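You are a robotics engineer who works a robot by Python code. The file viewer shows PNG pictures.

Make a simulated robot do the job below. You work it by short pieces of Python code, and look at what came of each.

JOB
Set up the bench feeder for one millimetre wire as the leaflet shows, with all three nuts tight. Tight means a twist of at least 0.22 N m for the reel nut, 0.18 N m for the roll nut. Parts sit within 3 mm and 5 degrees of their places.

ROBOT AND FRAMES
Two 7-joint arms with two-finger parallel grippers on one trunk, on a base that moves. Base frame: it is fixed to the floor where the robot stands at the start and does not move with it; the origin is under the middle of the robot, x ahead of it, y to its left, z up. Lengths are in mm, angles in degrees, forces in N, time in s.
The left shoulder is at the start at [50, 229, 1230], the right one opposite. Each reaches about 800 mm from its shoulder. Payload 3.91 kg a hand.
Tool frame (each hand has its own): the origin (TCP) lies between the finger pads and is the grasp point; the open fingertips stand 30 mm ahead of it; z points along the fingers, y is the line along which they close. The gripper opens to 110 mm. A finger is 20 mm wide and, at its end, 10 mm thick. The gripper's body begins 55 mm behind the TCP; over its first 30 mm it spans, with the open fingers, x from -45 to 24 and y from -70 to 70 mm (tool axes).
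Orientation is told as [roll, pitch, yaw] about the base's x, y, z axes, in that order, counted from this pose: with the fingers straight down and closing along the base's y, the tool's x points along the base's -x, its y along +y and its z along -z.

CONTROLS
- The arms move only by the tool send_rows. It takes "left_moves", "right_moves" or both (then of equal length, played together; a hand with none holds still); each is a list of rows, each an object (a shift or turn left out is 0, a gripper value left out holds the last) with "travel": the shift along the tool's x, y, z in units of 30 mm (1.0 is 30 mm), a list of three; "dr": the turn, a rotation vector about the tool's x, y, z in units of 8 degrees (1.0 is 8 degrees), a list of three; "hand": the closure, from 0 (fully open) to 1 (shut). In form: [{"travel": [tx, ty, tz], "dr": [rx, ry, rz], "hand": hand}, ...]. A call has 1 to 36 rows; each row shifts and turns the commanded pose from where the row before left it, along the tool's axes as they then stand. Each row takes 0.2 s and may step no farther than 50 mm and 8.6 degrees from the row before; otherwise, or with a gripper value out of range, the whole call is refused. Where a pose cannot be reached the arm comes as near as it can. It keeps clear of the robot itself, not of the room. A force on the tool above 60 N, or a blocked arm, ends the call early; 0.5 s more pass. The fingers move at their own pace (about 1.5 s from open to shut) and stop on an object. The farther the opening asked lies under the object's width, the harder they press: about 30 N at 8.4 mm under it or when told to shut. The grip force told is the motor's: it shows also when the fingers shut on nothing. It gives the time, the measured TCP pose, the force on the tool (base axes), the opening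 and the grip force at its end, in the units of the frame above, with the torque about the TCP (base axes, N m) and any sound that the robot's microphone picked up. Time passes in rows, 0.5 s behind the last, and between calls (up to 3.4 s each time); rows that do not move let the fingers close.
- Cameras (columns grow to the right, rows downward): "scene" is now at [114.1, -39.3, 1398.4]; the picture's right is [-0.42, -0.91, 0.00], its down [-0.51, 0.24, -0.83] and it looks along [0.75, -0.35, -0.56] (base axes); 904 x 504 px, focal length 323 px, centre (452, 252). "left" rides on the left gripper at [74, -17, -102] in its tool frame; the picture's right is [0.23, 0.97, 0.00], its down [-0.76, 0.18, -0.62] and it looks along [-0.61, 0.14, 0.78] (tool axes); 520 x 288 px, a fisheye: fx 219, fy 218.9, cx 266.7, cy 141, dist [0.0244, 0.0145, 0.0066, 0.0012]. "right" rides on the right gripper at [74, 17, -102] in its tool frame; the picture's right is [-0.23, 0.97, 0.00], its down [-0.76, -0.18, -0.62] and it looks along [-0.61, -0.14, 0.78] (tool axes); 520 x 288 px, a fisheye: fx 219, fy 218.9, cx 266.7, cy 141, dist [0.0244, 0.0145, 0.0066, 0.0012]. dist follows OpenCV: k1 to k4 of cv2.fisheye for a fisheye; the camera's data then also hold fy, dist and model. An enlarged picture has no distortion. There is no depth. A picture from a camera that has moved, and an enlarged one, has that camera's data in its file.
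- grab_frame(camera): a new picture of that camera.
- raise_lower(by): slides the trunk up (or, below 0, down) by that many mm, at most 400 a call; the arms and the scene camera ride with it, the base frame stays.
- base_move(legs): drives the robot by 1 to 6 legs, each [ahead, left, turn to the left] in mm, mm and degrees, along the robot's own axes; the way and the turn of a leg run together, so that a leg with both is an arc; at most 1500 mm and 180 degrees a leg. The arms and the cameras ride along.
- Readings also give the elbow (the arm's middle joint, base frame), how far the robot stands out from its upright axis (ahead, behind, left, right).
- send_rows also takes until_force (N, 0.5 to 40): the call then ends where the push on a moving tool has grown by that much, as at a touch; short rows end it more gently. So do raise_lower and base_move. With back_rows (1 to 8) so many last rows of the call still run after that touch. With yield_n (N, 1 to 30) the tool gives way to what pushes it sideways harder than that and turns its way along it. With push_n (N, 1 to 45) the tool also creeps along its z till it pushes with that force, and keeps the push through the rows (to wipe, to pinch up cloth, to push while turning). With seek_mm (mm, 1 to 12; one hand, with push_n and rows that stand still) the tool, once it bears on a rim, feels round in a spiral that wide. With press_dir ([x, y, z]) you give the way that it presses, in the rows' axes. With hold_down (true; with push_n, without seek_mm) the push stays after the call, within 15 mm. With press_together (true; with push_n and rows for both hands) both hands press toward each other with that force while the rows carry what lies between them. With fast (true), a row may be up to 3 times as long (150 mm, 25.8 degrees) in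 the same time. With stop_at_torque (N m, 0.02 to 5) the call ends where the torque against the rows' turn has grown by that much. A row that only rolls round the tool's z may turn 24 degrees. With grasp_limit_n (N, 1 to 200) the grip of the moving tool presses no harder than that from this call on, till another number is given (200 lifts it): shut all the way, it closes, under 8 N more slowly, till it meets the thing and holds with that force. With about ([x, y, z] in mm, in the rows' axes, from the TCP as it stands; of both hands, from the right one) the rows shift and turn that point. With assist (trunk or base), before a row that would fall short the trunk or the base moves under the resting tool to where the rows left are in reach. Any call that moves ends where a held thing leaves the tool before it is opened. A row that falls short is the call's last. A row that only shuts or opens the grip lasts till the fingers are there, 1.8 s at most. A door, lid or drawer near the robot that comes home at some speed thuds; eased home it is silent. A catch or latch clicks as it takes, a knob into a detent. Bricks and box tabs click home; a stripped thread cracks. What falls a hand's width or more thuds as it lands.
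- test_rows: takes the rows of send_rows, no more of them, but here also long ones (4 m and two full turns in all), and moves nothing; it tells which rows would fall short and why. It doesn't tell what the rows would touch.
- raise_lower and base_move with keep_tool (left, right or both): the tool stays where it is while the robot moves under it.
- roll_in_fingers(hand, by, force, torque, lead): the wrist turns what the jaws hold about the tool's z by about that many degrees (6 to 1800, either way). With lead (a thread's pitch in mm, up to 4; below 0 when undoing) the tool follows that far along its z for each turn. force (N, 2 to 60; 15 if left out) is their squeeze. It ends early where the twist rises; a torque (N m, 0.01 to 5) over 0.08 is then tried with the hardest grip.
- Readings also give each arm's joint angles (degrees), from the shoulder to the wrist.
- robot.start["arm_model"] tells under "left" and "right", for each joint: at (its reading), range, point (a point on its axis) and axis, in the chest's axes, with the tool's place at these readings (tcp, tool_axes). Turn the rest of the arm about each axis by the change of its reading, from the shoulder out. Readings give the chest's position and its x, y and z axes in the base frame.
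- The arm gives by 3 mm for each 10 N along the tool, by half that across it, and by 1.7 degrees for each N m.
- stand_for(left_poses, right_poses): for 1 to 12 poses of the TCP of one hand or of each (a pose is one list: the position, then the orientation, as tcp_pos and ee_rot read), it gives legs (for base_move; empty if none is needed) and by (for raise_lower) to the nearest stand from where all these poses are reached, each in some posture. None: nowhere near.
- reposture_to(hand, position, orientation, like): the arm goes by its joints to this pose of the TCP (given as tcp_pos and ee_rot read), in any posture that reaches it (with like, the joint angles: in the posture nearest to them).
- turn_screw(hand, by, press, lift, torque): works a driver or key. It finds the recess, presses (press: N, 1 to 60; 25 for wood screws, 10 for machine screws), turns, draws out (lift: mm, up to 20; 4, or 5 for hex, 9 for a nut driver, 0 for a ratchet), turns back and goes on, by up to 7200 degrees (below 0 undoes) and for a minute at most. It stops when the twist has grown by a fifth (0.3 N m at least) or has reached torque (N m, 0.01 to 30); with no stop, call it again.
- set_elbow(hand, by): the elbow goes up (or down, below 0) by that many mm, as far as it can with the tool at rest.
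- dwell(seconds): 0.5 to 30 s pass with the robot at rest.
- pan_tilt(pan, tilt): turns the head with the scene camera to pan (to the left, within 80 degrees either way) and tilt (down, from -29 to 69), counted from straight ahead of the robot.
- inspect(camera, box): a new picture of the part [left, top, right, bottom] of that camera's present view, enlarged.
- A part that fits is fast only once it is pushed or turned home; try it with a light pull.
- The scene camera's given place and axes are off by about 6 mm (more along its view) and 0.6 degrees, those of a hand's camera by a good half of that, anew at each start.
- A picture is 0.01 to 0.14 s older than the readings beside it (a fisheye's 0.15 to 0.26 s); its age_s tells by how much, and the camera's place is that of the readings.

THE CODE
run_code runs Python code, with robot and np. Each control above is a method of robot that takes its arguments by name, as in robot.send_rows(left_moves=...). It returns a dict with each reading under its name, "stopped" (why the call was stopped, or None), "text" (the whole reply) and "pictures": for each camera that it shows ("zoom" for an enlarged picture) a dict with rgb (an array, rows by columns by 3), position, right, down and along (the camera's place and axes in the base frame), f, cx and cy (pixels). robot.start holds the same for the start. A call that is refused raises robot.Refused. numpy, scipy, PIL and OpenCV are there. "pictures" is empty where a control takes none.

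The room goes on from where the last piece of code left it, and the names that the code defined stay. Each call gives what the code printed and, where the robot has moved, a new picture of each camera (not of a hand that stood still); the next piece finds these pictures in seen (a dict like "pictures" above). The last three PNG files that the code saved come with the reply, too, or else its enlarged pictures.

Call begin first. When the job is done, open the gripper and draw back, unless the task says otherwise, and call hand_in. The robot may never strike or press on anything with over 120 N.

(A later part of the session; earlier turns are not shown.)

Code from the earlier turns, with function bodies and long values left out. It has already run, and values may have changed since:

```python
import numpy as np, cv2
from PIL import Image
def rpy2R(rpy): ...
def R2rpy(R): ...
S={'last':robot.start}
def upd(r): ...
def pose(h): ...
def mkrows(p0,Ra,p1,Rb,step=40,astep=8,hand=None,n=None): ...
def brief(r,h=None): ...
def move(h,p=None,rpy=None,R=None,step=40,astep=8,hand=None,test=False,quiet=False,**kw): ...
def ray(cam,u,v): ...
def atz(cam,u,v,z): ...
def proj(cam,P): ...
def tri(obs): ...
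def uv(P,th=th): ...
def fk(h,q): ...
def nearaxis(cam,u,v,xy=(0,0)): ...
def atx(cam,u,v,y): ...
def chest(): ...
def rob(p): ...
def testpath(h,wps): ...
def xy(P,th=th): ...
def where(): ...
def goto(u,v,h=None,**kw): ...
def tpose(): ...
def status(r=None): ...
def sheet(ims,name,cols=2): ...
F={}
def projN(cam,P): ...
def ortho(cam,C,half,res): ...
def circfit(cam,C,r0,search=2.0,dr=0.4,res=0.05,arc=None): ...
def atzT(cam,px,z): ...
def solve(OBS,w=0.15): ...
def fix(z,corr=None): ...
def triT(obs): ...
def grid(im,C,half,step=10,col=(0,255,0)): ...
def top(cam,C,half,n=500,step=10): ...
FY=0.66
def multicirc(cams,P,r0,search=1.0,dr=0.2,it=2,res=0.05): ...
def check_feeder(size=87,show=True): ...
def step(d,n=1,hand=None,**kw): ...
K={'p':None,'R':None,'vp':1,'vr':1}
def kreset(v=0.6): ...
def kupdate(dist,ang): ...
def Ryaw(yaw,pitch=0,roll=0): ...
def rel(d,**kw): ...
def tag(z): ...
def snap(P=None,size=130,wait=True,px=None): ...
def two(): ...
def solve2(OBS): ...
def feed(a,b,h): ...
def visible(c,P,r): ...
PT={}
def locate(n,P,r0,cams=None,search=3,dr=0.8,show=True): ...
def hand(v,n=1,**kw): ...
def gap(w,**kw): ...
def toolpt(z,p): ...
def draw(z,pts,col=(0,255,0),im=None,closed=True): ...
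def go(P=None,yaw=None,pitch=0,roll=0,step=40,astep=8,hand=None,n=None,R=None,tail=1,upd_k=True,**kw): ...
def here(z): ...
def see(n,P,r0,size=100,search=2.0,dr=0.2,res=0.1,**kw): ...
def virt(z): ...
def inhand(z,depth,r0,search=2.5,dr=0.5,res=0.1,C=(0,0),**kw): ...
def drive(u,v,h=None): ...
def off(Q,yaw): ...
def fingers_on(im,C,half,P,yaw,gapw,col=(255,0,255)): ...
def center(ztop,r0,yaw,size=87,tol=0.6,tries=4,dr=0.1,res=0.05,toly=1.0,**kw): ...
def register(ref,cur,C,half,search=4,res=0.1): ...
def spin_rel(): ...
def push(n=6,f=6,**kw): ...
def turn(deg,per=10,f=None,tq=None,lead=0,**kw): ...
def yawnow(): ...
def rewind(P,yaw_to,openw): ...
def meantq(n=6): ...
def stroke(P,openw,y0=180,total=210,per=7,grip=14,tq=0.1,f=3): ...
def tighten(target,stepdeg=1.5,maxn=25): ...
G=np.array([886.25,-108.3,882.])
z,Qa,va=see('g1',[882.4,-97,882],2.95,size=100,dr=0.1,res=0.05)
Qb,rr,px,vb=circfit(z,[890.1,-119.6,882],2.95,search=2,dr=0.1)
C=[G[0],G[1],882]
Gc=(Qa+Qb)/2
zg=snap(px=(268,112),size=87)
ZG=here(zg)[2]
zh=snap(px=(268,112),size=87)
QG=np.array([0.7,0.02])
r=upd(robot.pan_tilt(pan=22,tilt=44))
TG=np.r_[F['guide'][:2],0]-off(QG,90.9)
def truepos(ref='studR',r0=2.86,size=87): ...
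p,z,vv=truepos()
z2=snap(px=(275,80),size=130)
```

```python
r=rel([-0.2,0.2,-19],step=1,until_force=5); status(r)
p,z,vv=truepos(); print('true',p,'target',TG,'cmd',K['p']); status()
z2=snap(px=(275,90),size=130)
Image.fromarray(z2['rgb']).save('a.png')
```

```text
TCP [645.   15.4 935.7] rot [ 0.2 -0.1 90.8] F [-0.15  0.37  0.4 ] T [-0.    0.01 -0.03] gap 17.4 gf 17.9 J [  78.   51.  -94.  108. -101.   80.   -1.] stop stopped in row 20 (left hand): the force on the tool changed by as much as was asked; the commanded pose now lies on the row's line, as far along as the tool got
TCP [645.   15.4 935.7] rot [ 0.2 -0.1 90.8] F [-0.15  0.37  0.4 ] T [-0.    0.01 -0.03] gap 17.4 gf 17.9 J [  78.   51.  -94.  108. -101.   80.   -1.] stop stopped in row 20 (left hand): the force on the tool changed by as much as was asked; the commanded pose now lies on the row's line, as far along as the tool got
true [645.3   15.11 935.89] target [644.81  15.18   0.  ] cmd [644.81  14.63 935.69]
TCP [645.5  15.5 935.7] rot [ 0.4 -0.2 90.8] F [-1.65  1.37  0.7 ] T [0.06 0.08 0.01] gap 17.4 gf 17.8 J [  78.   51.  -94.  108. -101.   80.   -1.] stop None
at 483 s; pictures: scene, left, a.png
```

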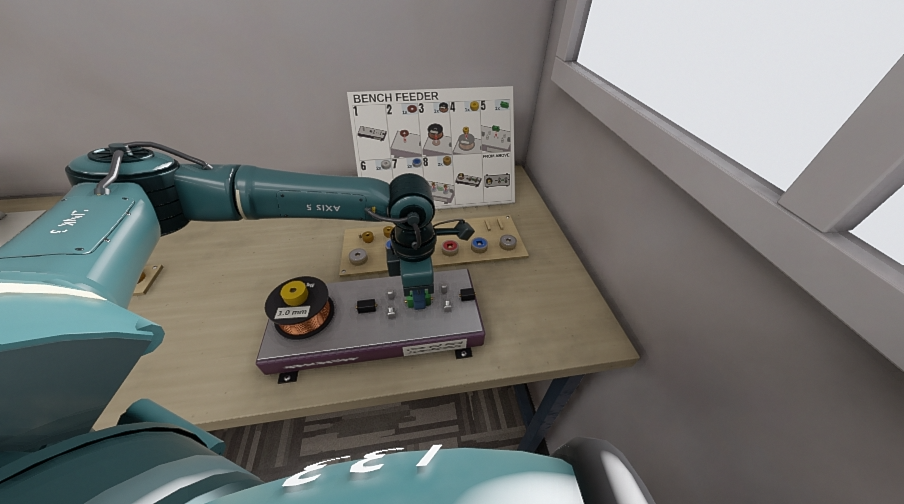

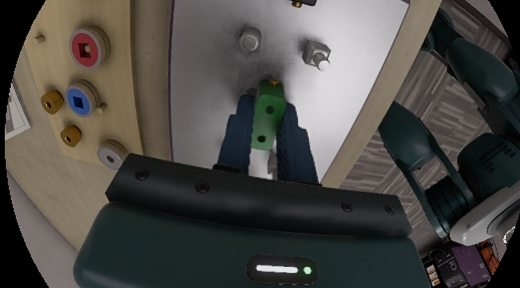

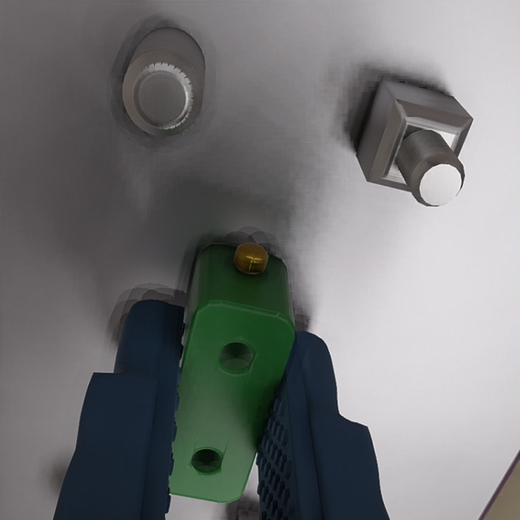

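```python
r=push(6,8)
r=gap(32); kreset()
rel([0,0,50],step=12); status()
z=snap([645,16,915],130)
VIS=[]
A,ra,_,_=circfit(z,feed(0,12,23.5),2.97,search=2,dr=0); B,rb,_,_=circfit(z,feed(0,-12,23.5),2.97,search=2,dr=0)
Qs,_,_,_=circfit(z,F['studR'],2.86,search=2.5,dr=0); print(A-feed(0,12,23.5),B-feed(0,-12,23.5),Qs-F['studR'])
sz=robot.inspect(camera='scene',box=[345,262,495,347])['pictures']['zoom']
sheet([z,top(z,[645,5,922.7],50,n=520)],'a.png'); Image.fromarray(sz['rgb']).save('b.png')
```

```text
TCP [645.37  15.56 935.6 ] rot [ 0.2 -0.2 90.8] F [-1.63  2.36  8.  ] T [0.14 0.09 0.02] gap 17.4 gf 17.3 J [  78.   51.  -94.  108. -101.   80.   -1.] stop None
TCP [645.1  14.9 982.9] rot [ 0.3 -0.1 90.7] F [1.13 1.44 0.  ] T [-0.    0.01  0.01] gap 32.8 gf 0.2 J [ 82.  52. -90. 110. -97.  86.  -1.] stop None
[1.13 1.01 0.  ] [1.09 0.86 0.  ] [0.59 0.5  0.  ]
at 488 s; pictures: scene, left, a.png, b.png
```

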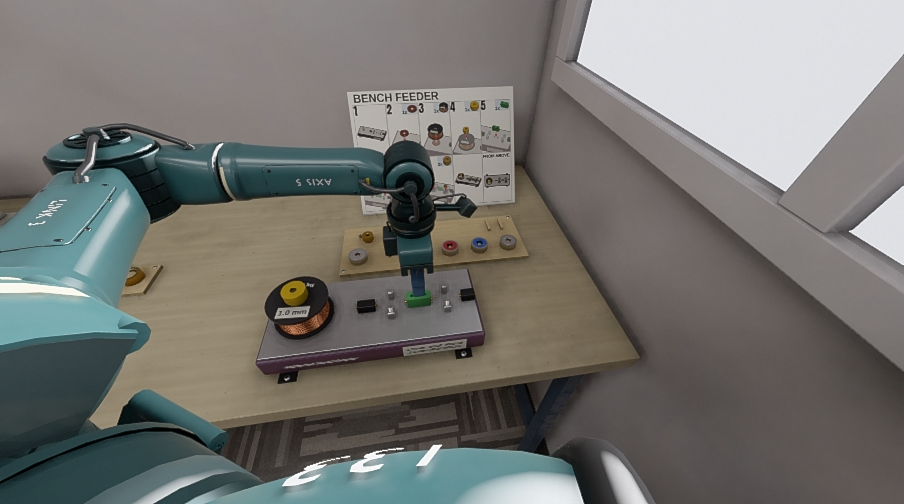

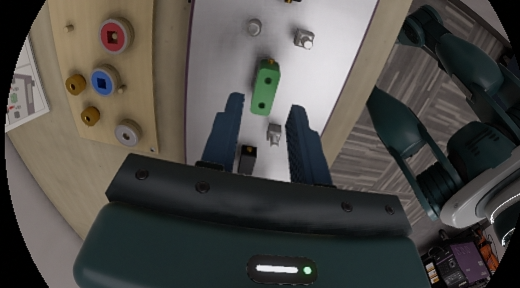

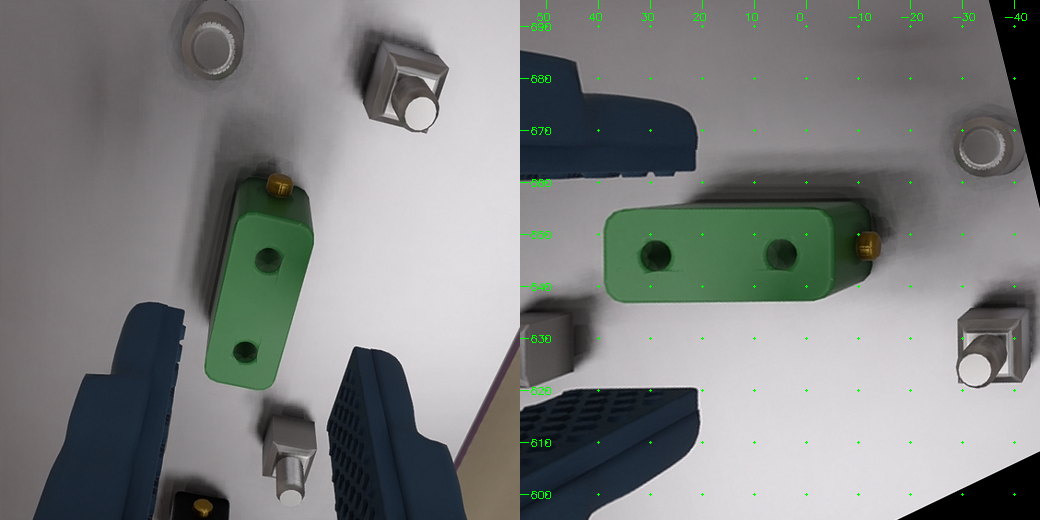

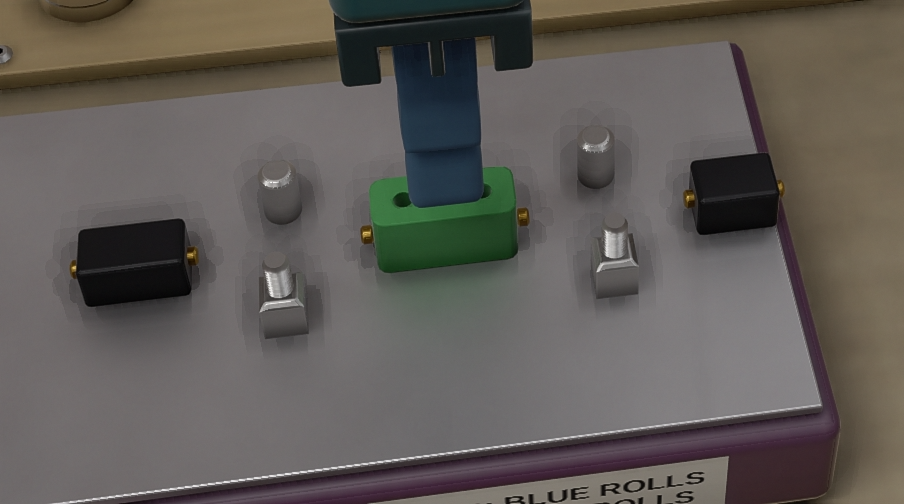

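```python
def pick(name,r0,yaw,ahead,ztcp,openw,grip=20,res=0.1,dr=0.1,hover=925,lift=60):
    P=PT[name].copy(); T=P-off([ahead,0],yaw)
    go([T[0]-15,T[1],985],yaw,hand=1-openw/110)
    go([T[0],T[1],hover],step=15)
    z,Q,vv=see(name,P,r0,size=110,dr=dr,res=res)
    return z,Q
def grab(name,Q,r0,yaw,ahead,ztcp,grip=20,res=0.1,dr=0.1,tol=0.9,lift=60):
    T=Q-off([ahead,0],yaw); zt=PT[name][2]
    go([T[0],T[1],K['p'][2]-8],yaw,step=10)
    r=go([T[0],T[1],ztcp],step=4,until_force=5); status(r)
    if r['stopped']: return None,None,None
    for i in range(4):
        z=snap(px=(268,116),size=87); q,vv=inhand(z,here(z)[2]-zt,r0,dr=dr,res=res,search=3,C=(ahead,0))
        e=np.array([q[0]-ahead,q[1]])
        if abs(e[0])<tol and abs(e[1])<1.0 or i==3: break
        rel(off(e,yaw)*0.7,upd_k=False)
    r=hand(1.0,grasp_limit_n=grip); status(r)
    zg=snap(px=(268,116),size=87); d=here(zg)[2]-zt
    rel([0,0,20],step=4); rel([-10,0,lift],step=20); status()
    zh=snap(px=(268,116),size=87); q,vv=inhand(zh,d,r0,dr=dr,res=res,C=(ahead,0))
    return zh,q,d
go([700,60,1030],0,step=30)
z,Q=pick('grey1',15.95,0,-3,892.5,50)
C=[Q[0],Q[1],875]
sheet([z,fingers_on(top(z,C,45,n=520),C,45,Q+[3,0,0],0,50)],'a.png')
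```

```text
grey1 seen [817.39 142.38 874.9 ] diff [-0.06  0.55] r 16.21 | tcp [820.96 142.8  924.4 ] cmd [820.55 142.28 924.95]
at 494 s; pictures: scene, left, a.png
```

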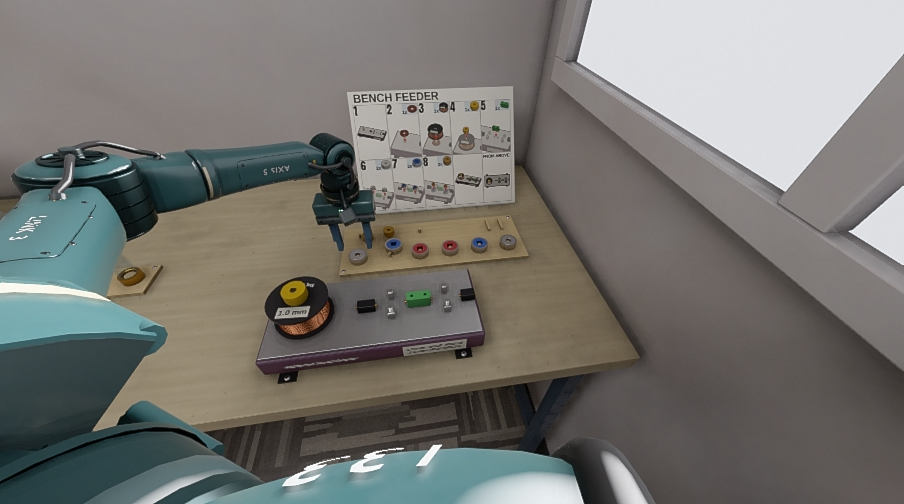

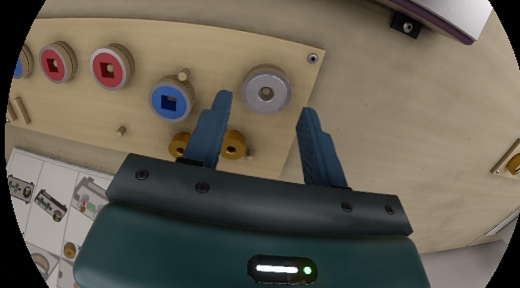

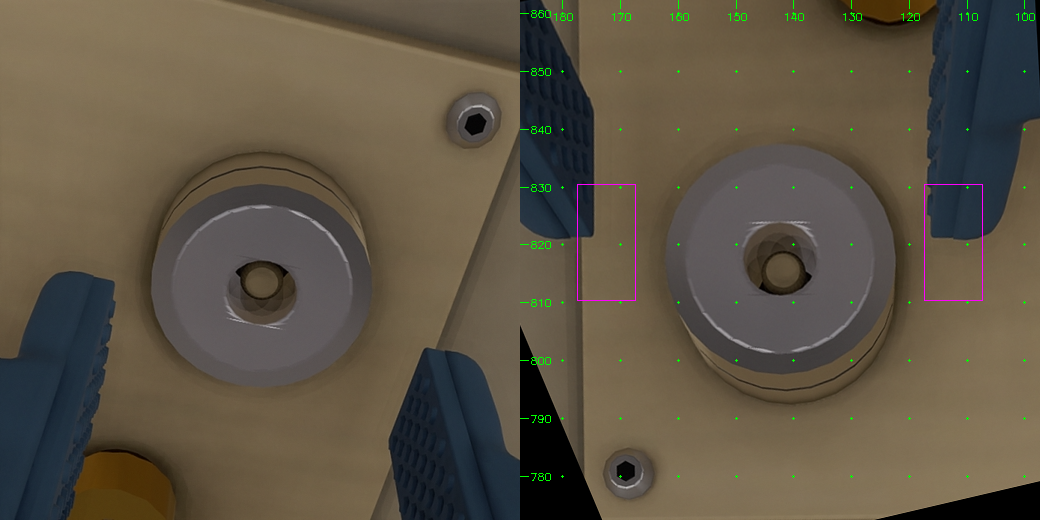

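```python
PT['grey1'][2]=874.4; PT['grey2'][2]=874.4
zh,q,d=grab('grey1',Q,20,0,-3,892.5)
sheet([zh,top(virt(zh),[q[0],0,-d],25,n=520,step=5)],'a.png')
```

```text
TCP [821.15 141.51 890.9 ] rot [0.2 0.  0.1] F [-0.59 -0.14 -0.4 ] T [-0.01 -0.01  0.03] gap 49.6 gf 0.1 J [  73.   56.  -91.   71.  -94.   73. -134.] stop None
in hand (ahead,left,up) [ -2.15   0.62 -17.12] r 19.86
TCP [821.15 141.51 890.8 ] rot [0.2 0.  0.1] F [-0.68 -0.71  0.5 ] T [ 0.02 -0.01  0.02] gap 39.9 gf 17.7 J [  73.   56.  -91.   71.  -94.   73. -134.] stop None
TCP [809.71 143.27 971.8 ] rot [0.2 0.  0.1] F [-0.29 -0.34 -0.6 ] T [-0.03 -0.03  0.  ] gap 39.9 gf 17.8 J [  83.   61.  -91.   80.  -92.   82. -130.] stop None
in hand (ahead,left,up) [ -2.12  -0.07 -17.12] r 19.85
at 502 s; pictures: scene, left, a.png
```

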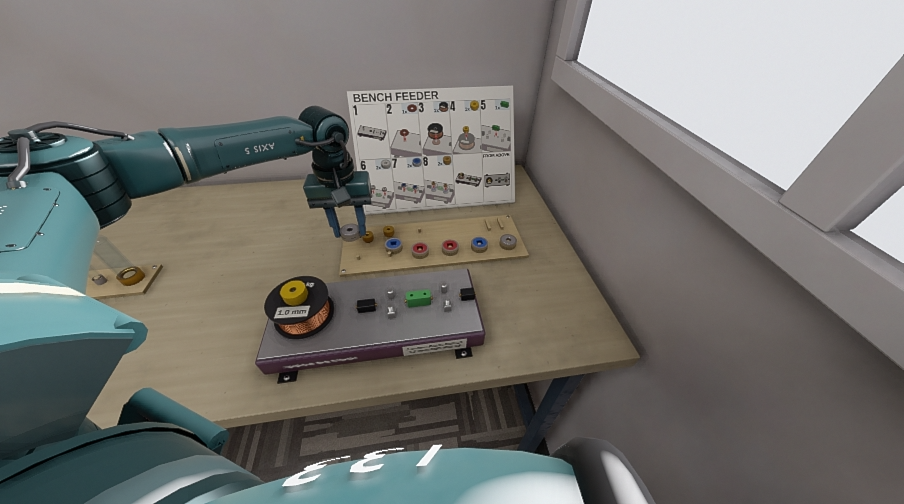

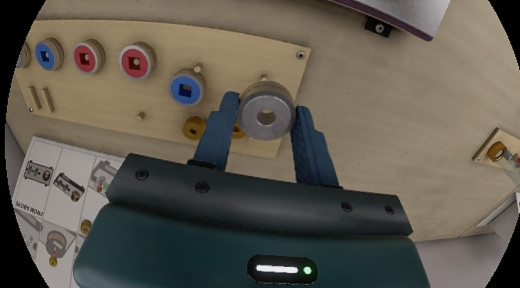

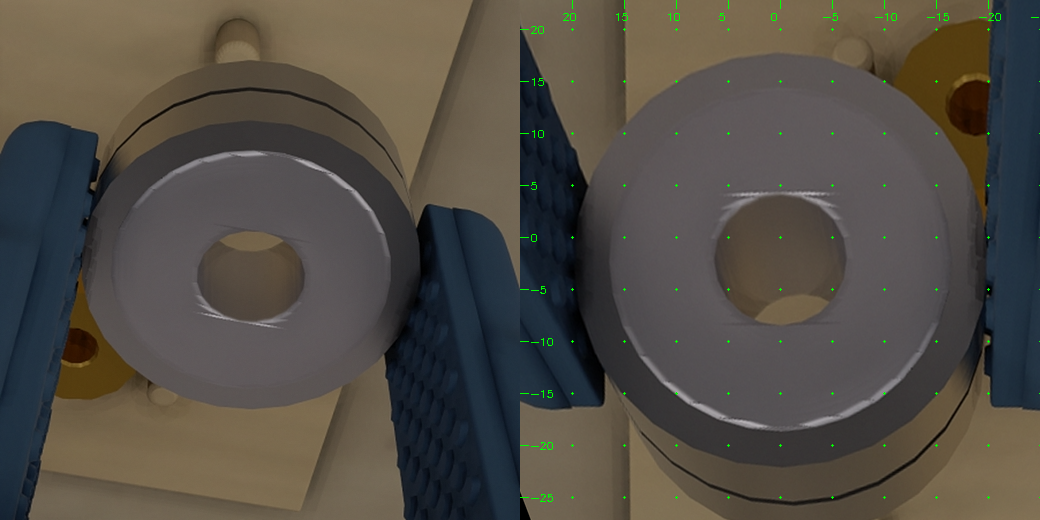

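```python
def hover(target,q,yaw,zh_,ref,tol=0.7):
    T=np.r_[target[:2],0]-off(q,yaw)
    go([T[0],T[1],max(990,zh_+20)],yaw,step=30)
    go([T[0],T[1],zh_],step=12)
    for i in range(4):
        p,z,vv=truepos(ref); e=(T-p)*[1,1,0]; print('true',p,'target',T[:2],'err',e[:2],'cmd',K['p'])
        if np.linalg.norm(e)<tol or i==3: break
        rel(e*0.6,upd_k=False)
    return T,z,vv
go([740,90,1010],0,step=30)
T,z,vv=hover(F['postL'],q,FY,958,'studL'); status()
z2=snap(px=(268,90),size=130)
sheet([z,z2,cv2.resize(vv,(520,520))],'a.png',cols=3)
```

```text
true [667.93  65.42 958.14] target [666.8   66.17] err [-1.13  0.75] cmd [666.81  66.16 958.13]
true [666.97  65.63 957.97] target [666.8   66.17] err [-0.17  0.54] cmd [666.13  66.61 958.13]
TCP [665.56  66.13 958.1 ] rot [-0.1  0.2  0.7] F [-0.47  0.35 -1.5 ] T [-0.    0.01 -0.01] gap 39.9 gf 17.5 J [ 82.  61. -95. 111. -98.  80. -98.] stop None
at 507 s; pictures: scene, left, a.png
```

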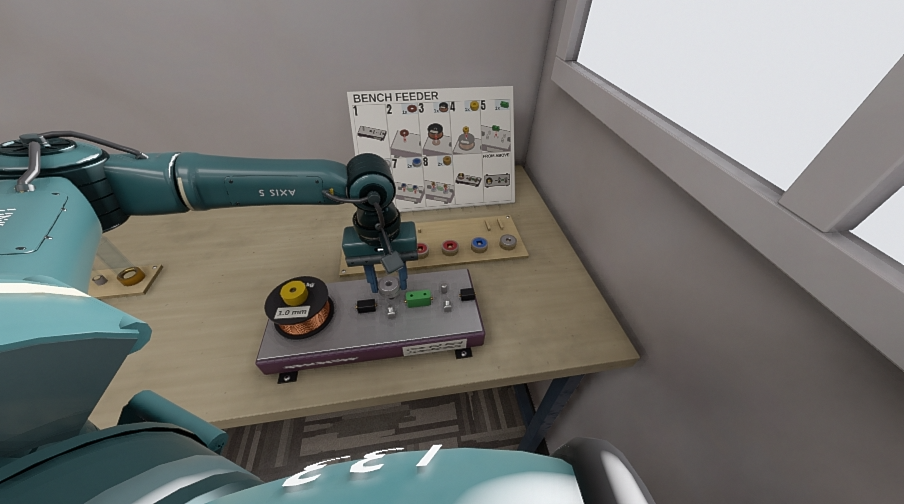

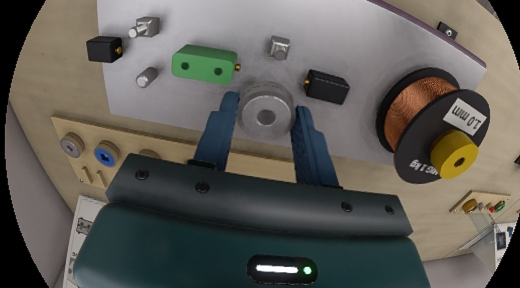

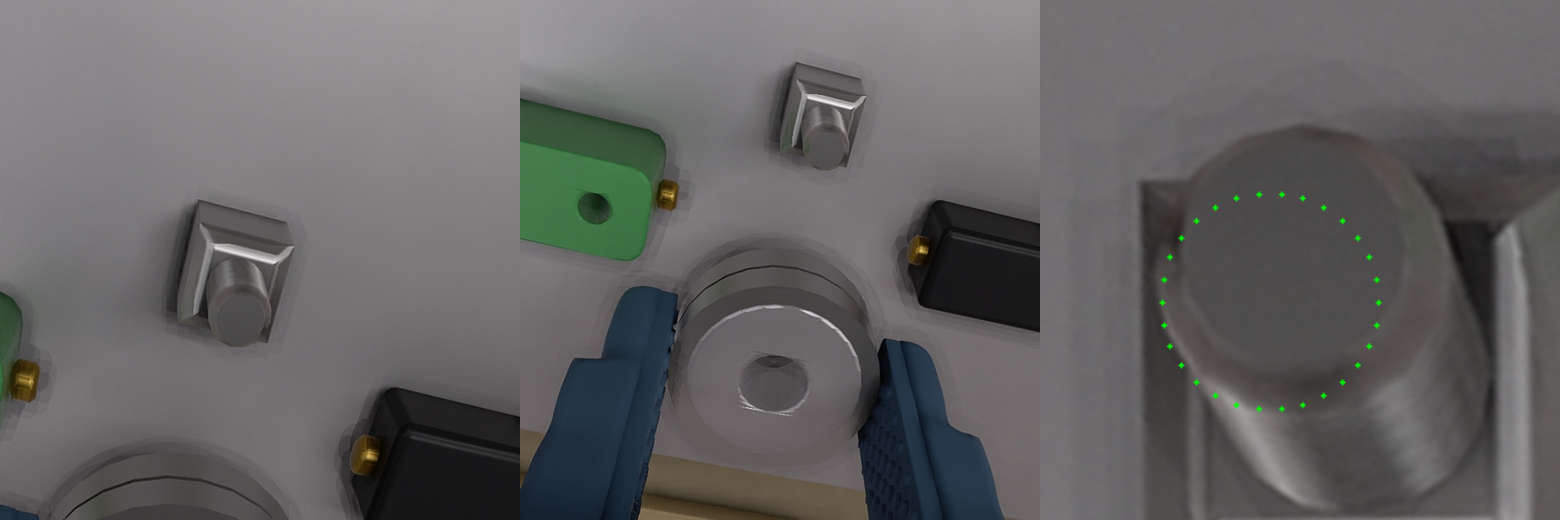

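```python
go([T[0],T[1],957],upd_k=False)
r=go([T[0],T[1],929.5],step=1,until_force=6); status(r)
r=upd(robot.dwell(seconds=0.5)); status(r)
z2=snap(px=(268,100),size=130)
Image.fromarray(z2['rgb']).save('a.png')
```

```text
TCP [666.84  65.91 934.1 ] rot [-0.1  0.1  0.6] F [-0.04  0.09 -0.2 ] T [0.02 0.02 0.01] gap 39.9 gf 17.9 J [  79.   60.  -96.  109. -100.   78.  -98.] stop stopped in row 27 (left hand): the force on the tool changed by as much as was asked; the commanded pose now lies on the row's line, as far along as the tool got
TCP [666.84  65.91 934.1 ] rot [-0.1  0.1  0.6] F [-0.04  0.09 -0.2 ] T [0.02 0.02 0.01] gap 39.9 gf 17.9 J [  79.   60.  -96.  109. -100.   78.  -98.] stop stopped in row 27 (left hand): the force on the tool changed by as much as was asked; the commanded pose now lies on the row's line, as far along as the tool got
TCP [666.95  66.17 934.1 ] rot [-0.2  0.1  0.6] F [-0.99 -1.27 -0.3 ] T [0.   0.02 0.  ] gap 39.9 gf 17.4 J [  79.   60.  -96.  109. -100.   77.  -99.] stop None
at 515 s; pictures: scene, left, a.png
```

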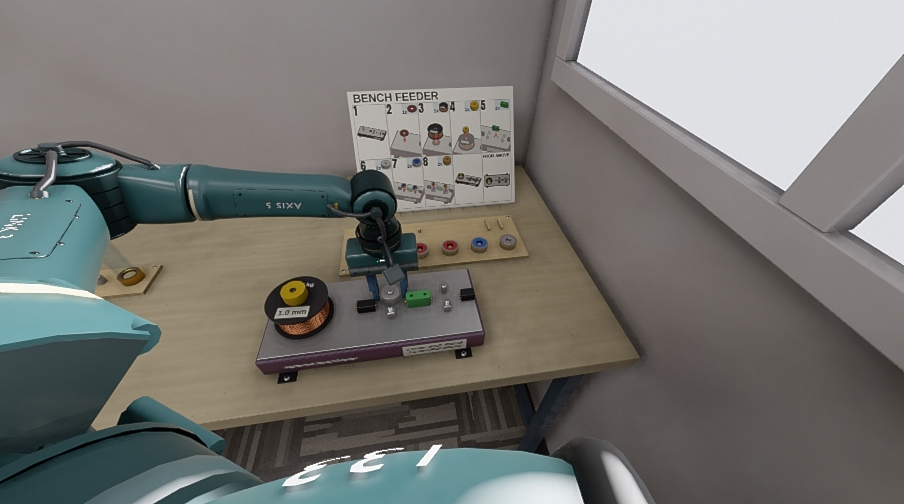

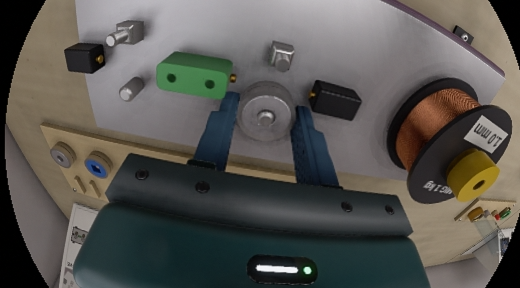

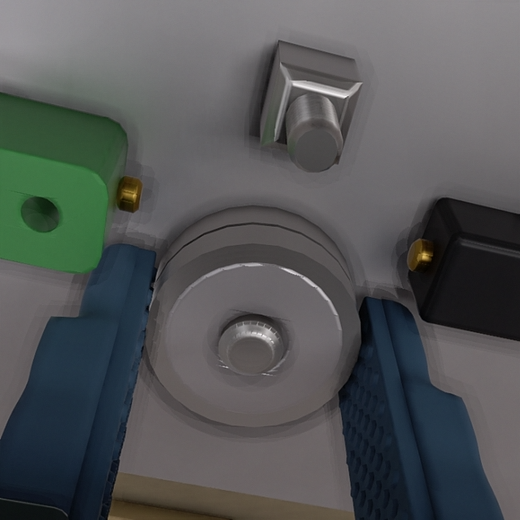

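```python
r=push(6,8)
r=gap(45); kreset()
z1=snap(px=(268,100),size=130)
rel([0,0,25],step=6); rel([0,0,25],step=15); status()
za=snap(F['postL'],100)
go([660,60,990],70); zb=snap(F['postL'],100)
go([650,66,990],140); zc=snap(F['postL'],100)
VIS=[]; locate('idlerL',[664.7,66,915.3],19.88,cams=[za,zb,zc],search=1.5,dr=0.1)
sheet([z1,za,zb,zc],'a.png',cols=4)
```

```text
TCP [666.89  66.04 934.1 ] rot [0.  0.1 0.7] F [-0.56  0.31  7.3 ] T [0.08 0.04 0.  ] gap 39.9 gf 18.0 J [  79.   60.  -96.  109. -100.   78.  -98.] stop None
TCP [666.35  67.87 981.  ] rot [-0.1  0.1  0.7] F [0.5 0.1 0.6] T [ 0.    0.   -0.02] gap 44.7 gf 0.1 J [ 83.  62. -92. 112. -96.  84. -98.] stop None
idlerL [664.8   66.33 917.19] r [19.69 19.85 19.83] res [0.48, 0.38, 0.38]
at 526 s; pictures: scene, left
```

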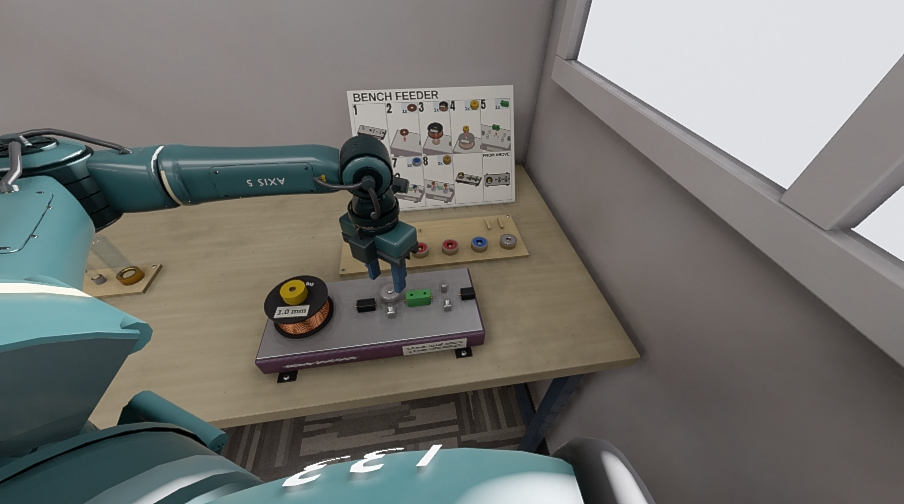

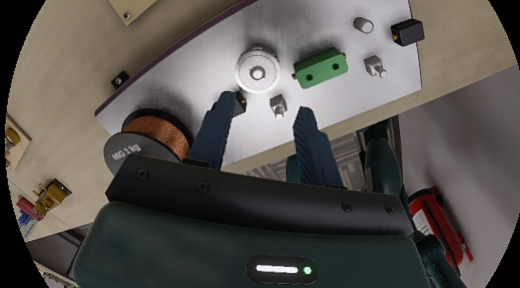

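```python
sheet([z1,za,zb,zc],'c.png',cols=2)
print(inhand(z1,17.12,20,dr=0.3,C=(-2,0))[0])
```

```text
in hand (ahead,left,up) [ -2.2   -0.2  -17.12] r 19.85
[ -2.2   -0.2  -17.12]
at 526 s; pictures: c.png
```

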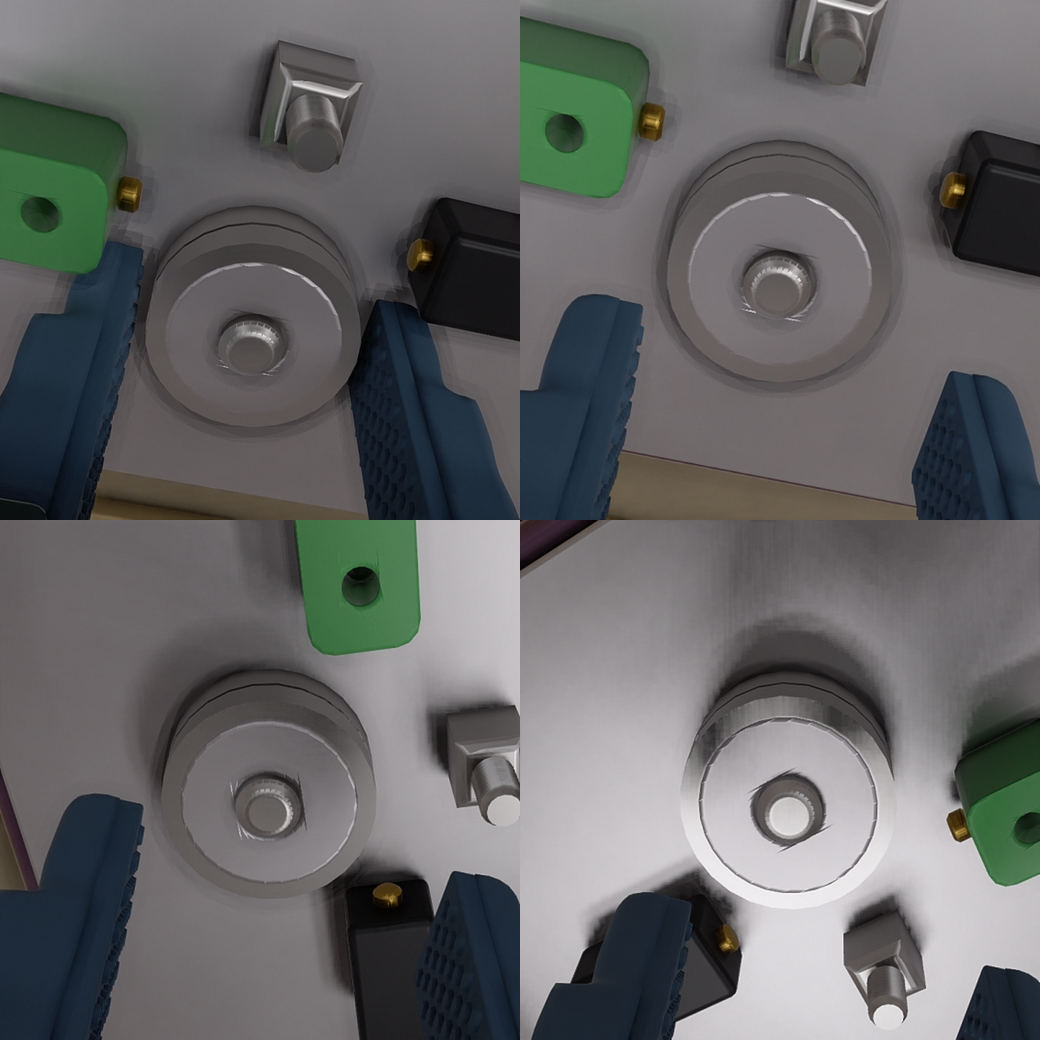

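```python
go([720,20,1030],10,step=30)
drive(235,-10,-30)
r=upd(robot.pan_tilt(pan=12,tilt=44))
z,Q=pick('grey2',19.88,0,-3,892.5,50); status()
C=[Q[0],Q[1],875]
sheet([z,fingers_on(top(z,C,55,n=520),C,55,Q+[3,0,0],0,50)],'a.png')
```

```text
TCP [662.45  58.46 994.4 ] rot [  0.    0.  119.2] F [ 0.25 -0.33 -0.3 ] T [ 0.01 -0.02  0.03] gap 44.7 gf 0.0 J [ 81.  61. -87. 113. -96.  88.  22.] stop stopped in row 5 (right hand): the arm was blocked (forearm on the robot's body); the commanded pose is now the measured one
at [237.38 -12.84 -30.  ] None [515.0, 309.0, 552.0, 432.0]
grey2 seen [ 822.04 -206.35  874.4 ] diff [-0.44  0.3 ] r 19.99 | tcp [ 826.02 -206.6   926.19] cmd [ 825.78 -206.67  925.77]
TCP [ 826.35 -206.81  927.1 ] rot [0.  0.  0.2] F [-0.55  0.53 -0.6 ] T [ 0.04  0.01 -0.01] gap 49.5 gf 0.2 J [  79.   12.  -90.   45.  -96.   81. -116.] stop None
at 536 s; pictures: scene, right, left, a.png
```

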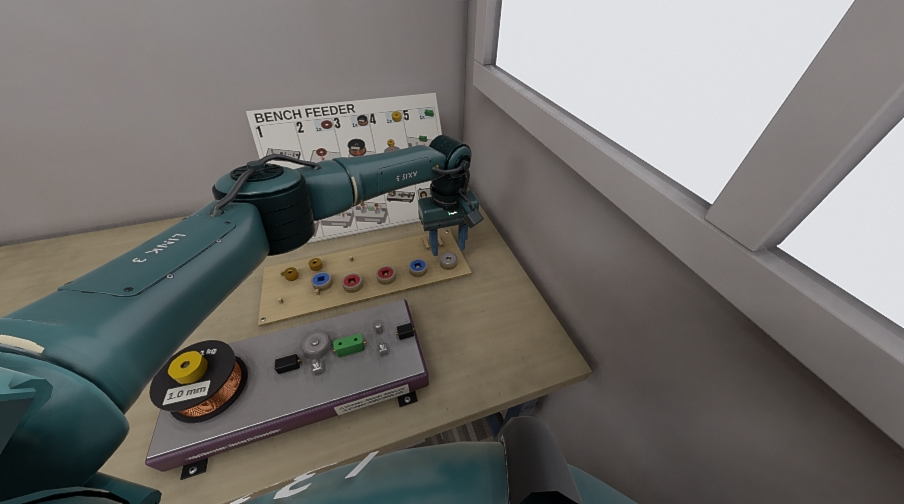

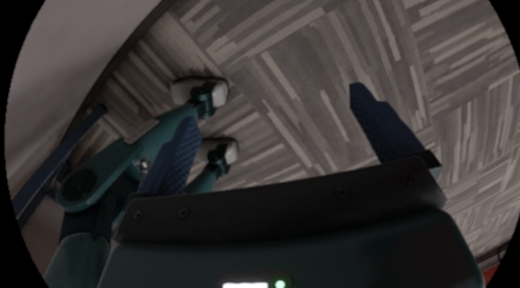

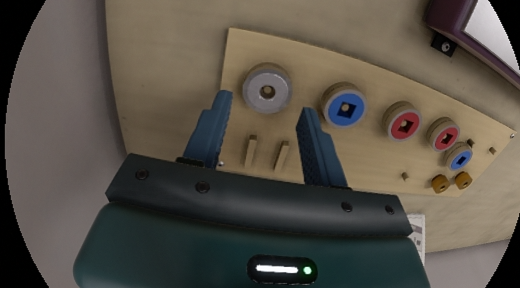

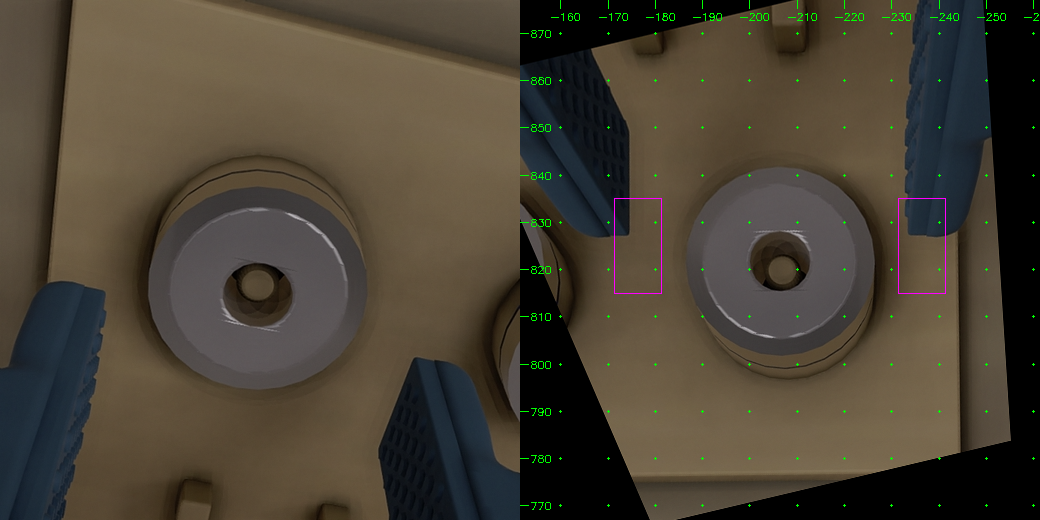

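```python
r=S['last']; brief(r,'right')
c,C=chest()
J=r['right_joint angles']
p,R,pts=fk('right',J); print(p,pts[3],pts[4],pts[5])
for q in [[-14,4,140,45,10,-52,107],[-16,5,146,45,10,-52,107],[-16,6,146,40,10,-52,107]]:
    p,R,pts=fk('right',q); print(q,p,pts[3],pts[4],pts[5],'table',uv(c+C@p),uv(c+C@(p+R@np.array([110,17,-100]))))
```

```text
right pos [-193.4, -112.5, 556.6] rot [-0.1, 0.1, 47.3] F [0.5, 0.6, -0.7] T [0.03, -0.02, 0.01] gap 109.9 gf 0.0 J [-10.3, -3.7, 145.5, 50.7, 10.7, -57.6, 108.0] elb [23.2, -216.7, 925.0]
  stopped: None t 535.7 chest [213.2, -101.3, 1226.1]
[-237.24 -331.5  -669.61] [ -21.55 -220.24 -302.17] [ -85.58 -250.14 -370.22] [-237.6  -330.98 -479.62]
[-14, 4, 140, 45, 10, -52, 107] [-251.66 -425.12 -657.99] [ -39.36 -263.39 -295.52] [ -98.57 -303.57 -362.64] [-238.97 -406.07 -469.38] table [-195.35 -253.33  568.11] [-224.77 -351.33  677.29]
[-16, 5, 146, 45, 10, -52, 107] [-287.79 -422.8  -640.9 ] [ -50.68 -267.11 -291.4 ] [-115.37 -304.18 -355.16] [-267.93 -397.07 -453.7 ] table [-225.43 -233.17  585.2 ] [-259.01 -325.41  698.13]
[-16, 6, 146, 40, 10, -52, 107] [-261.96 -416.17 -661.18] [ -50.49 -272.47 -290.71] [-110.45 -307.29 -360.12] [-255.59 -396.5  -472.31] table [-199.76 -240.42  564.92] [-242.29 -331.63  675.65]
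at 536 s; pictures: none, as the robot has not moved
```

```python
for q in [[-22,3,140,26,10,-46,107],[-22,4,140,24,10,-44,150],[-22,4,140,24,10,-44,60],[-20,4,140,24,-30,-40,107]]:
    p,R,pts=fk('right',q); print(q,p,pts[3],pts[5],R2rpy(R),'table: tcp',uv(c+C@p),'cam',uv(c+C@(p+R@np.array([110,17,-100]))),'fing',uv(c+C@(p+R@np.array([0,70,-55])))[1],uv(c+C@(p+R@np.array([0,-70,-55])))[1])
q=[-22,3,140,26,10,-46,107]; p,R,pts=fk('right',q)
try:
    r=upd(robot.reposture_to(hand='right',position=list(map(float,c+C@p)),orientation=list(map(float,R2rpy(C@R))),like=q)); brief(r); print(r['stands out'])
except robot.Refused as e: print('refused',e)
```

```text
[-22, 3, 140, 26, 10, -46, 107] [-270.97 -332.26 -691.89] [ -79.82 -258.   -280.73] [-263.15 -345.37 -502.5 ] [  1.31  -4.43 104.49] table: tcp [-165.42 -163.32  534.21] cam [-211.26 -272.43  625.78] fing -148.9983129886571 -186.50028012005387
[-22, 4, 140, 24, 10, -44, 150] [-265.4  -338.93 -696.78] [ -79.62 -263.39 -280.21] [-256.99 -349.52 -507.26] [ 3.77 -1.61 61.6 ] table: tcp [-163.96 -171.89  529.32] cam [-265.6  -221.9   627.09] fing -116.26470400082911 -235.28750085429724
[-22, 4, 140, 24, 10, -44, 60] [-265.41 -338.85 -696.77] [ -79.62 -263.39 -280.21] [-256.99 -349.52 -507.26] [ -1.62  -3.77 151.71] table: tcp [-163.92 -171.81  529.33] cam [-119.91 -281.27  621.36] fing -212.22344380405593 -139.17437395502412
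[-20, 4, 140, 24, -30, -40, 107] [-310.74 -291.02 -683.65] [ -69.76 -263.39 -284.57] [-239.14 -349.47 -517.64] [  2.92 -28.98 134.79] table: tcp [-179.11 -107.69  542.45] cam [-153.92 -251.01  577.27] fing -152.0865258643553 -113.36642435375924
left pos [684.6, -507.3, 927.2] rot [0.0, -0.1, -22.3] F [0.3, 0.2, 0.4] T [0.04, -0.01, 0.02] gap 49.5 gf 0.0 J [78.9, 12.0, -89.8, 45.0, -96.3, 80.8, -116.3] elb [643.3, -212.5, 1168.0]
right pos [-215.3, -87.7, 532.8] rot [1.2, -4.6, 51.8] F [-0.6, 0.1, -1.2] T [0.0, 0.03, -0.01] gap 109.9 gf 0.1 J [-22.8, 1.6, 132.7, 26.8, 15.3, -46.2, 109.7] elb [-36.6, -188.1, 944.6]
  stopped: None t 537.0 chest [213.0, -101.2, 1225.6]
[658.0, 340.0, 335.0, 442.0]
at 537 s; pictures: scene, right
```

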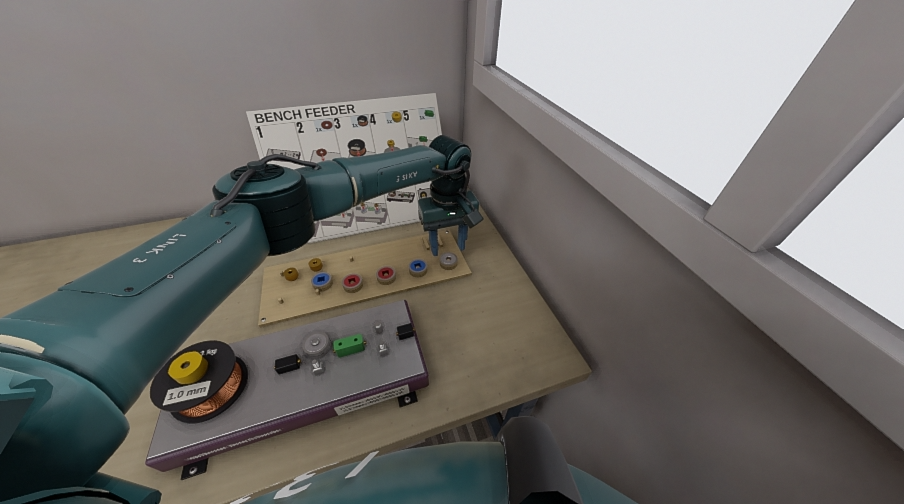

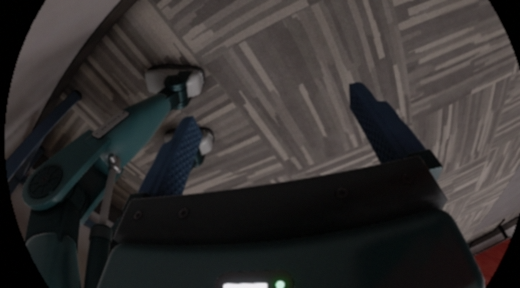

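```python
zh,q,d=grab('grey2',Q,19.88,0,-3,892.5)
F['gL']=feed(0,12,23.5)+[0.5,0.4,0]; F['gR']=feed(0,-12,23.5)+[0.5,0.4,0]
def hover(target,q,yaw,zh_,ref=None):
    T=np.r_[target[:2],0]-off(q,yaw)
    go([T[0],T[1],max(990,zh_+20)],yaw,step=30)
    go([T[0],T[1],zh_],step=8)
    return T
if zh is not None:
    go([760,-110,990],FY,step=30)
    T=hover(F['postR'],q,FY,958); status()
    p,z,vv=truepos('gR',2.97); print('by guide hole',p,'target',T,'cmd',K['p'])
    p,z,vv2=truepos('studR'); print('by stud',p)
    z2=snap(px=(268,90),size=130)
    sheet([zh,z2,cv2.resize(vv,(520,520)),cv2.resize(vv2,(520,520))],'a.png',cols=2)
```

```text
TCP [ 824.48 -205.96  891.4 ] rot [ 0.  -0.2  0.1] F [ 0.48  0.41 -0.1 ] T [-0.    0.05 -0.01] gap 49.5 gf 0.0 J [  76.   11.  -91.   42.  -97.   78. -118.] stop None
in hand (ahead,left,up) [ -1.95  -1.12 -17.51] r 19.97
in hand (ahead,left,up) [ -2.35   0.37 -17.72] r 19.99
TCP [ 824.66 -207.19  893.1 ] rot [ 0.  -0.2  0.1] F [0.09 0.04 0.1 ] T [ 0.02 -0.03  0.03] gap 39.6 gf 17.7 J [  76.   10.  -91.   41.  -97.   77. -118.] stop None
TCP [ 815.29 -205.98  972.4 ] rot [ 0.  -0.2  0.1] F [-0.02  0.32 -1.8 ] T [-0.01  0.02  0.02] gap 39.6 gf 17.6 J [  83.   16.  -89.   54.  -95.   85. -111.] stop None
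in hand (ahead,left,up) [ -2.76   0.06 -17.99] r 20.02
TCP [669.11 -34.68 958.8 ] rot [0.  0.2 0.6] F [-0.28 -0.11 -1.2 ] T [ 0.02  0.01 -0.01] gap 39.6 gf 17.4 J [  79.   53.  -92.  118. -101.   84.  -83.] stop None
by guide hole [668.75 -33.91 958.49] target [668.74 -33.8    0.  ] cmd [668.81 -33.97 958.15]
by stud [670.01 -34.92 958.55]
at 551 s; pictures: scene, left, a.png
```

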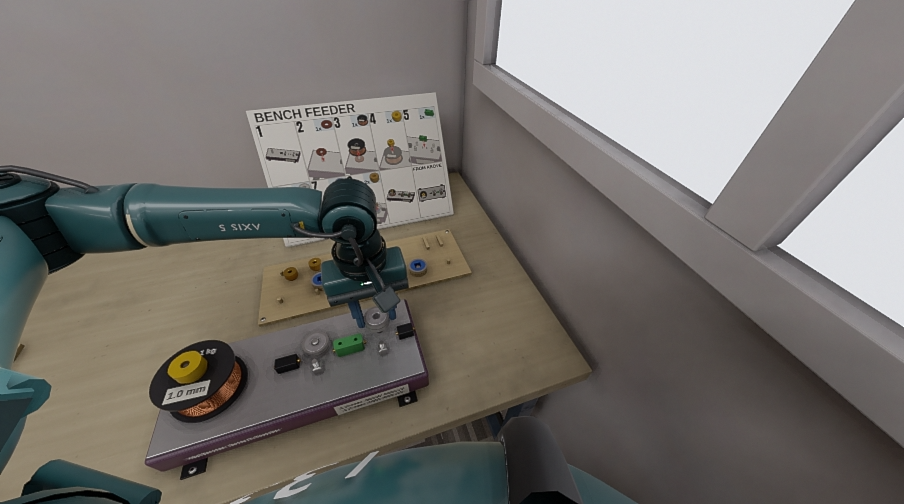

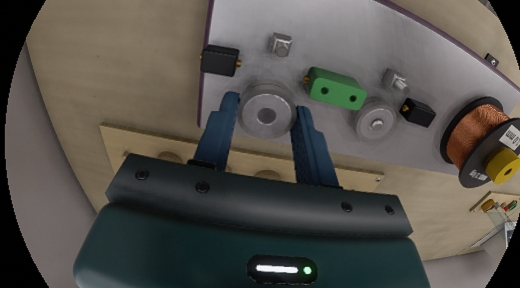

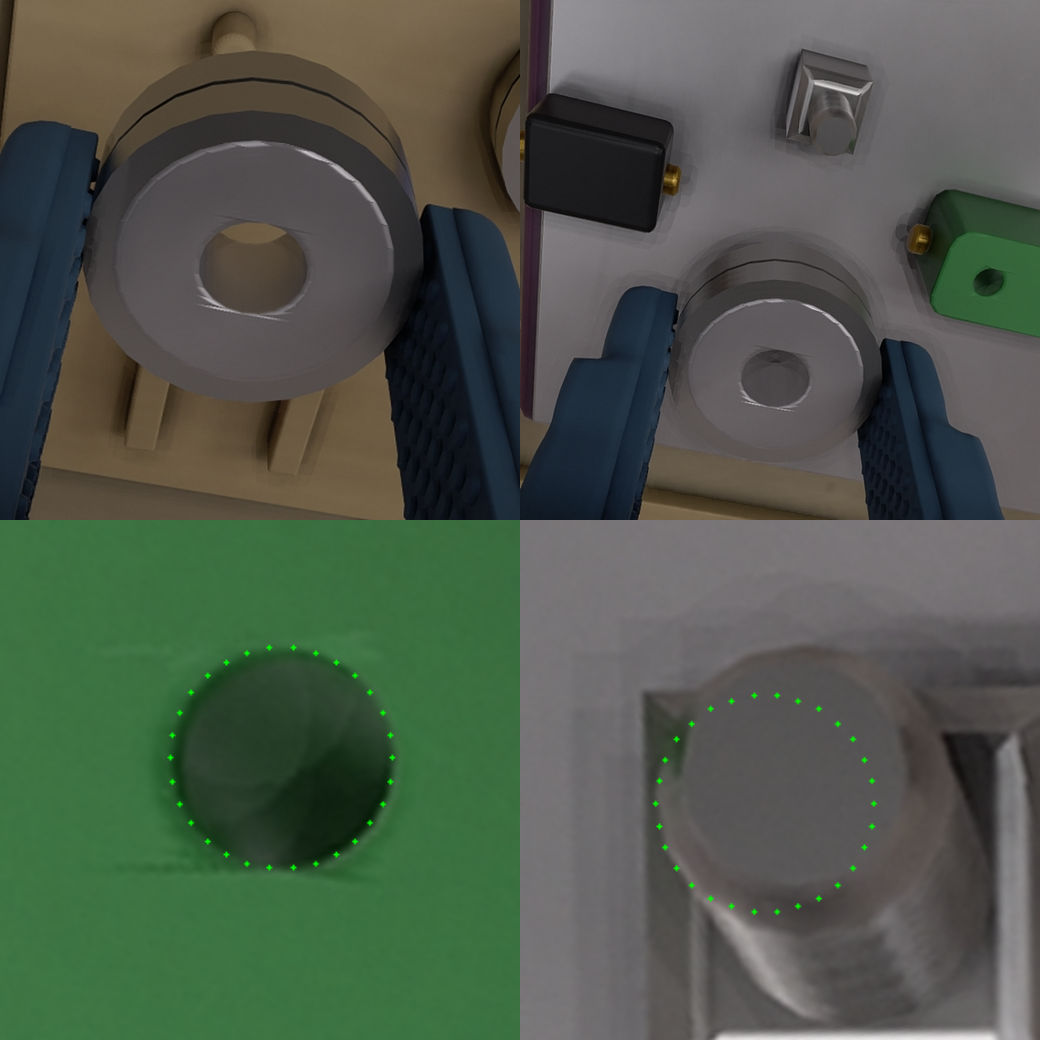

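```python
r=go([T[0]+0.4,T[1],929.5],step=1,until_force=6); status(r)
if tpose()[0][2]<936:
    r=push(6,8)
    z0=snap(px=(268,100),size=130)
    r=gap(45); kreset()
    z1=snap(px=(268,100),size=130); print(inhand(z1,17,20,dr=0.3,C=(-3,0))[0])
    rel([0,0,25],step=6); rel([0,0,30],step=15); status()
    sheet([z0,z1],'a.png')
```

```text
TCP [668.05 -35.01 932.5 ] rot [0.  0.  0.5] F [0.45 1.27 0.2 ] T [ 0.   -0.09  0.03] gap 39.6 gf 17.7 J [  76.   52.  -94.  117. -104.   81.  -83.] stop stopped in row 27 (left hand): the force on the tool changed by as much as was asked; the commanded pose now lies on the row's line, as far along as the tool got
TCP [668.05 -35.01 932.5 ] rot [0.  0.  0.5] F [0.45 1.27 0.2 ] T [ 0.   -0.09  0.03] gap 39.6 gf 17.7 J [  76.   52.  -94.  117. -104.   81.  -83.] stop stopped in row 27 (left hand): the force on the tool changed by as much as was asked; the commanded pose now lies on the row's line, as far along as the tool got
TCP [668.05 -35.01 932.5 ] rot [-0.1 -0.1  0.7] F [1.77 0.95 6.6 ] T [ 0.11 -0.02  0.  ] gap 39.6 gf 18.0 J [  76.   52.  -94.  117. -104.   81.  -83.] stop None
in hand (ahead,left,up) [ -3.48  -0.2  -17.  ] r 19.85
[ -3.48  -0.2  -17.  ]
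TCP [668.94 -33.24 985.5 ] rot [ 0.  -0.1  0.4] F [0.79 0.44 0.6 ] T [ 0.04 -0.01  0.01] gap 44.5 gf 0.0 J [ 81.  53. -89. 120. -98.  87. -82.] stop None
at 563 s; pictures: scene, left, a.png
```

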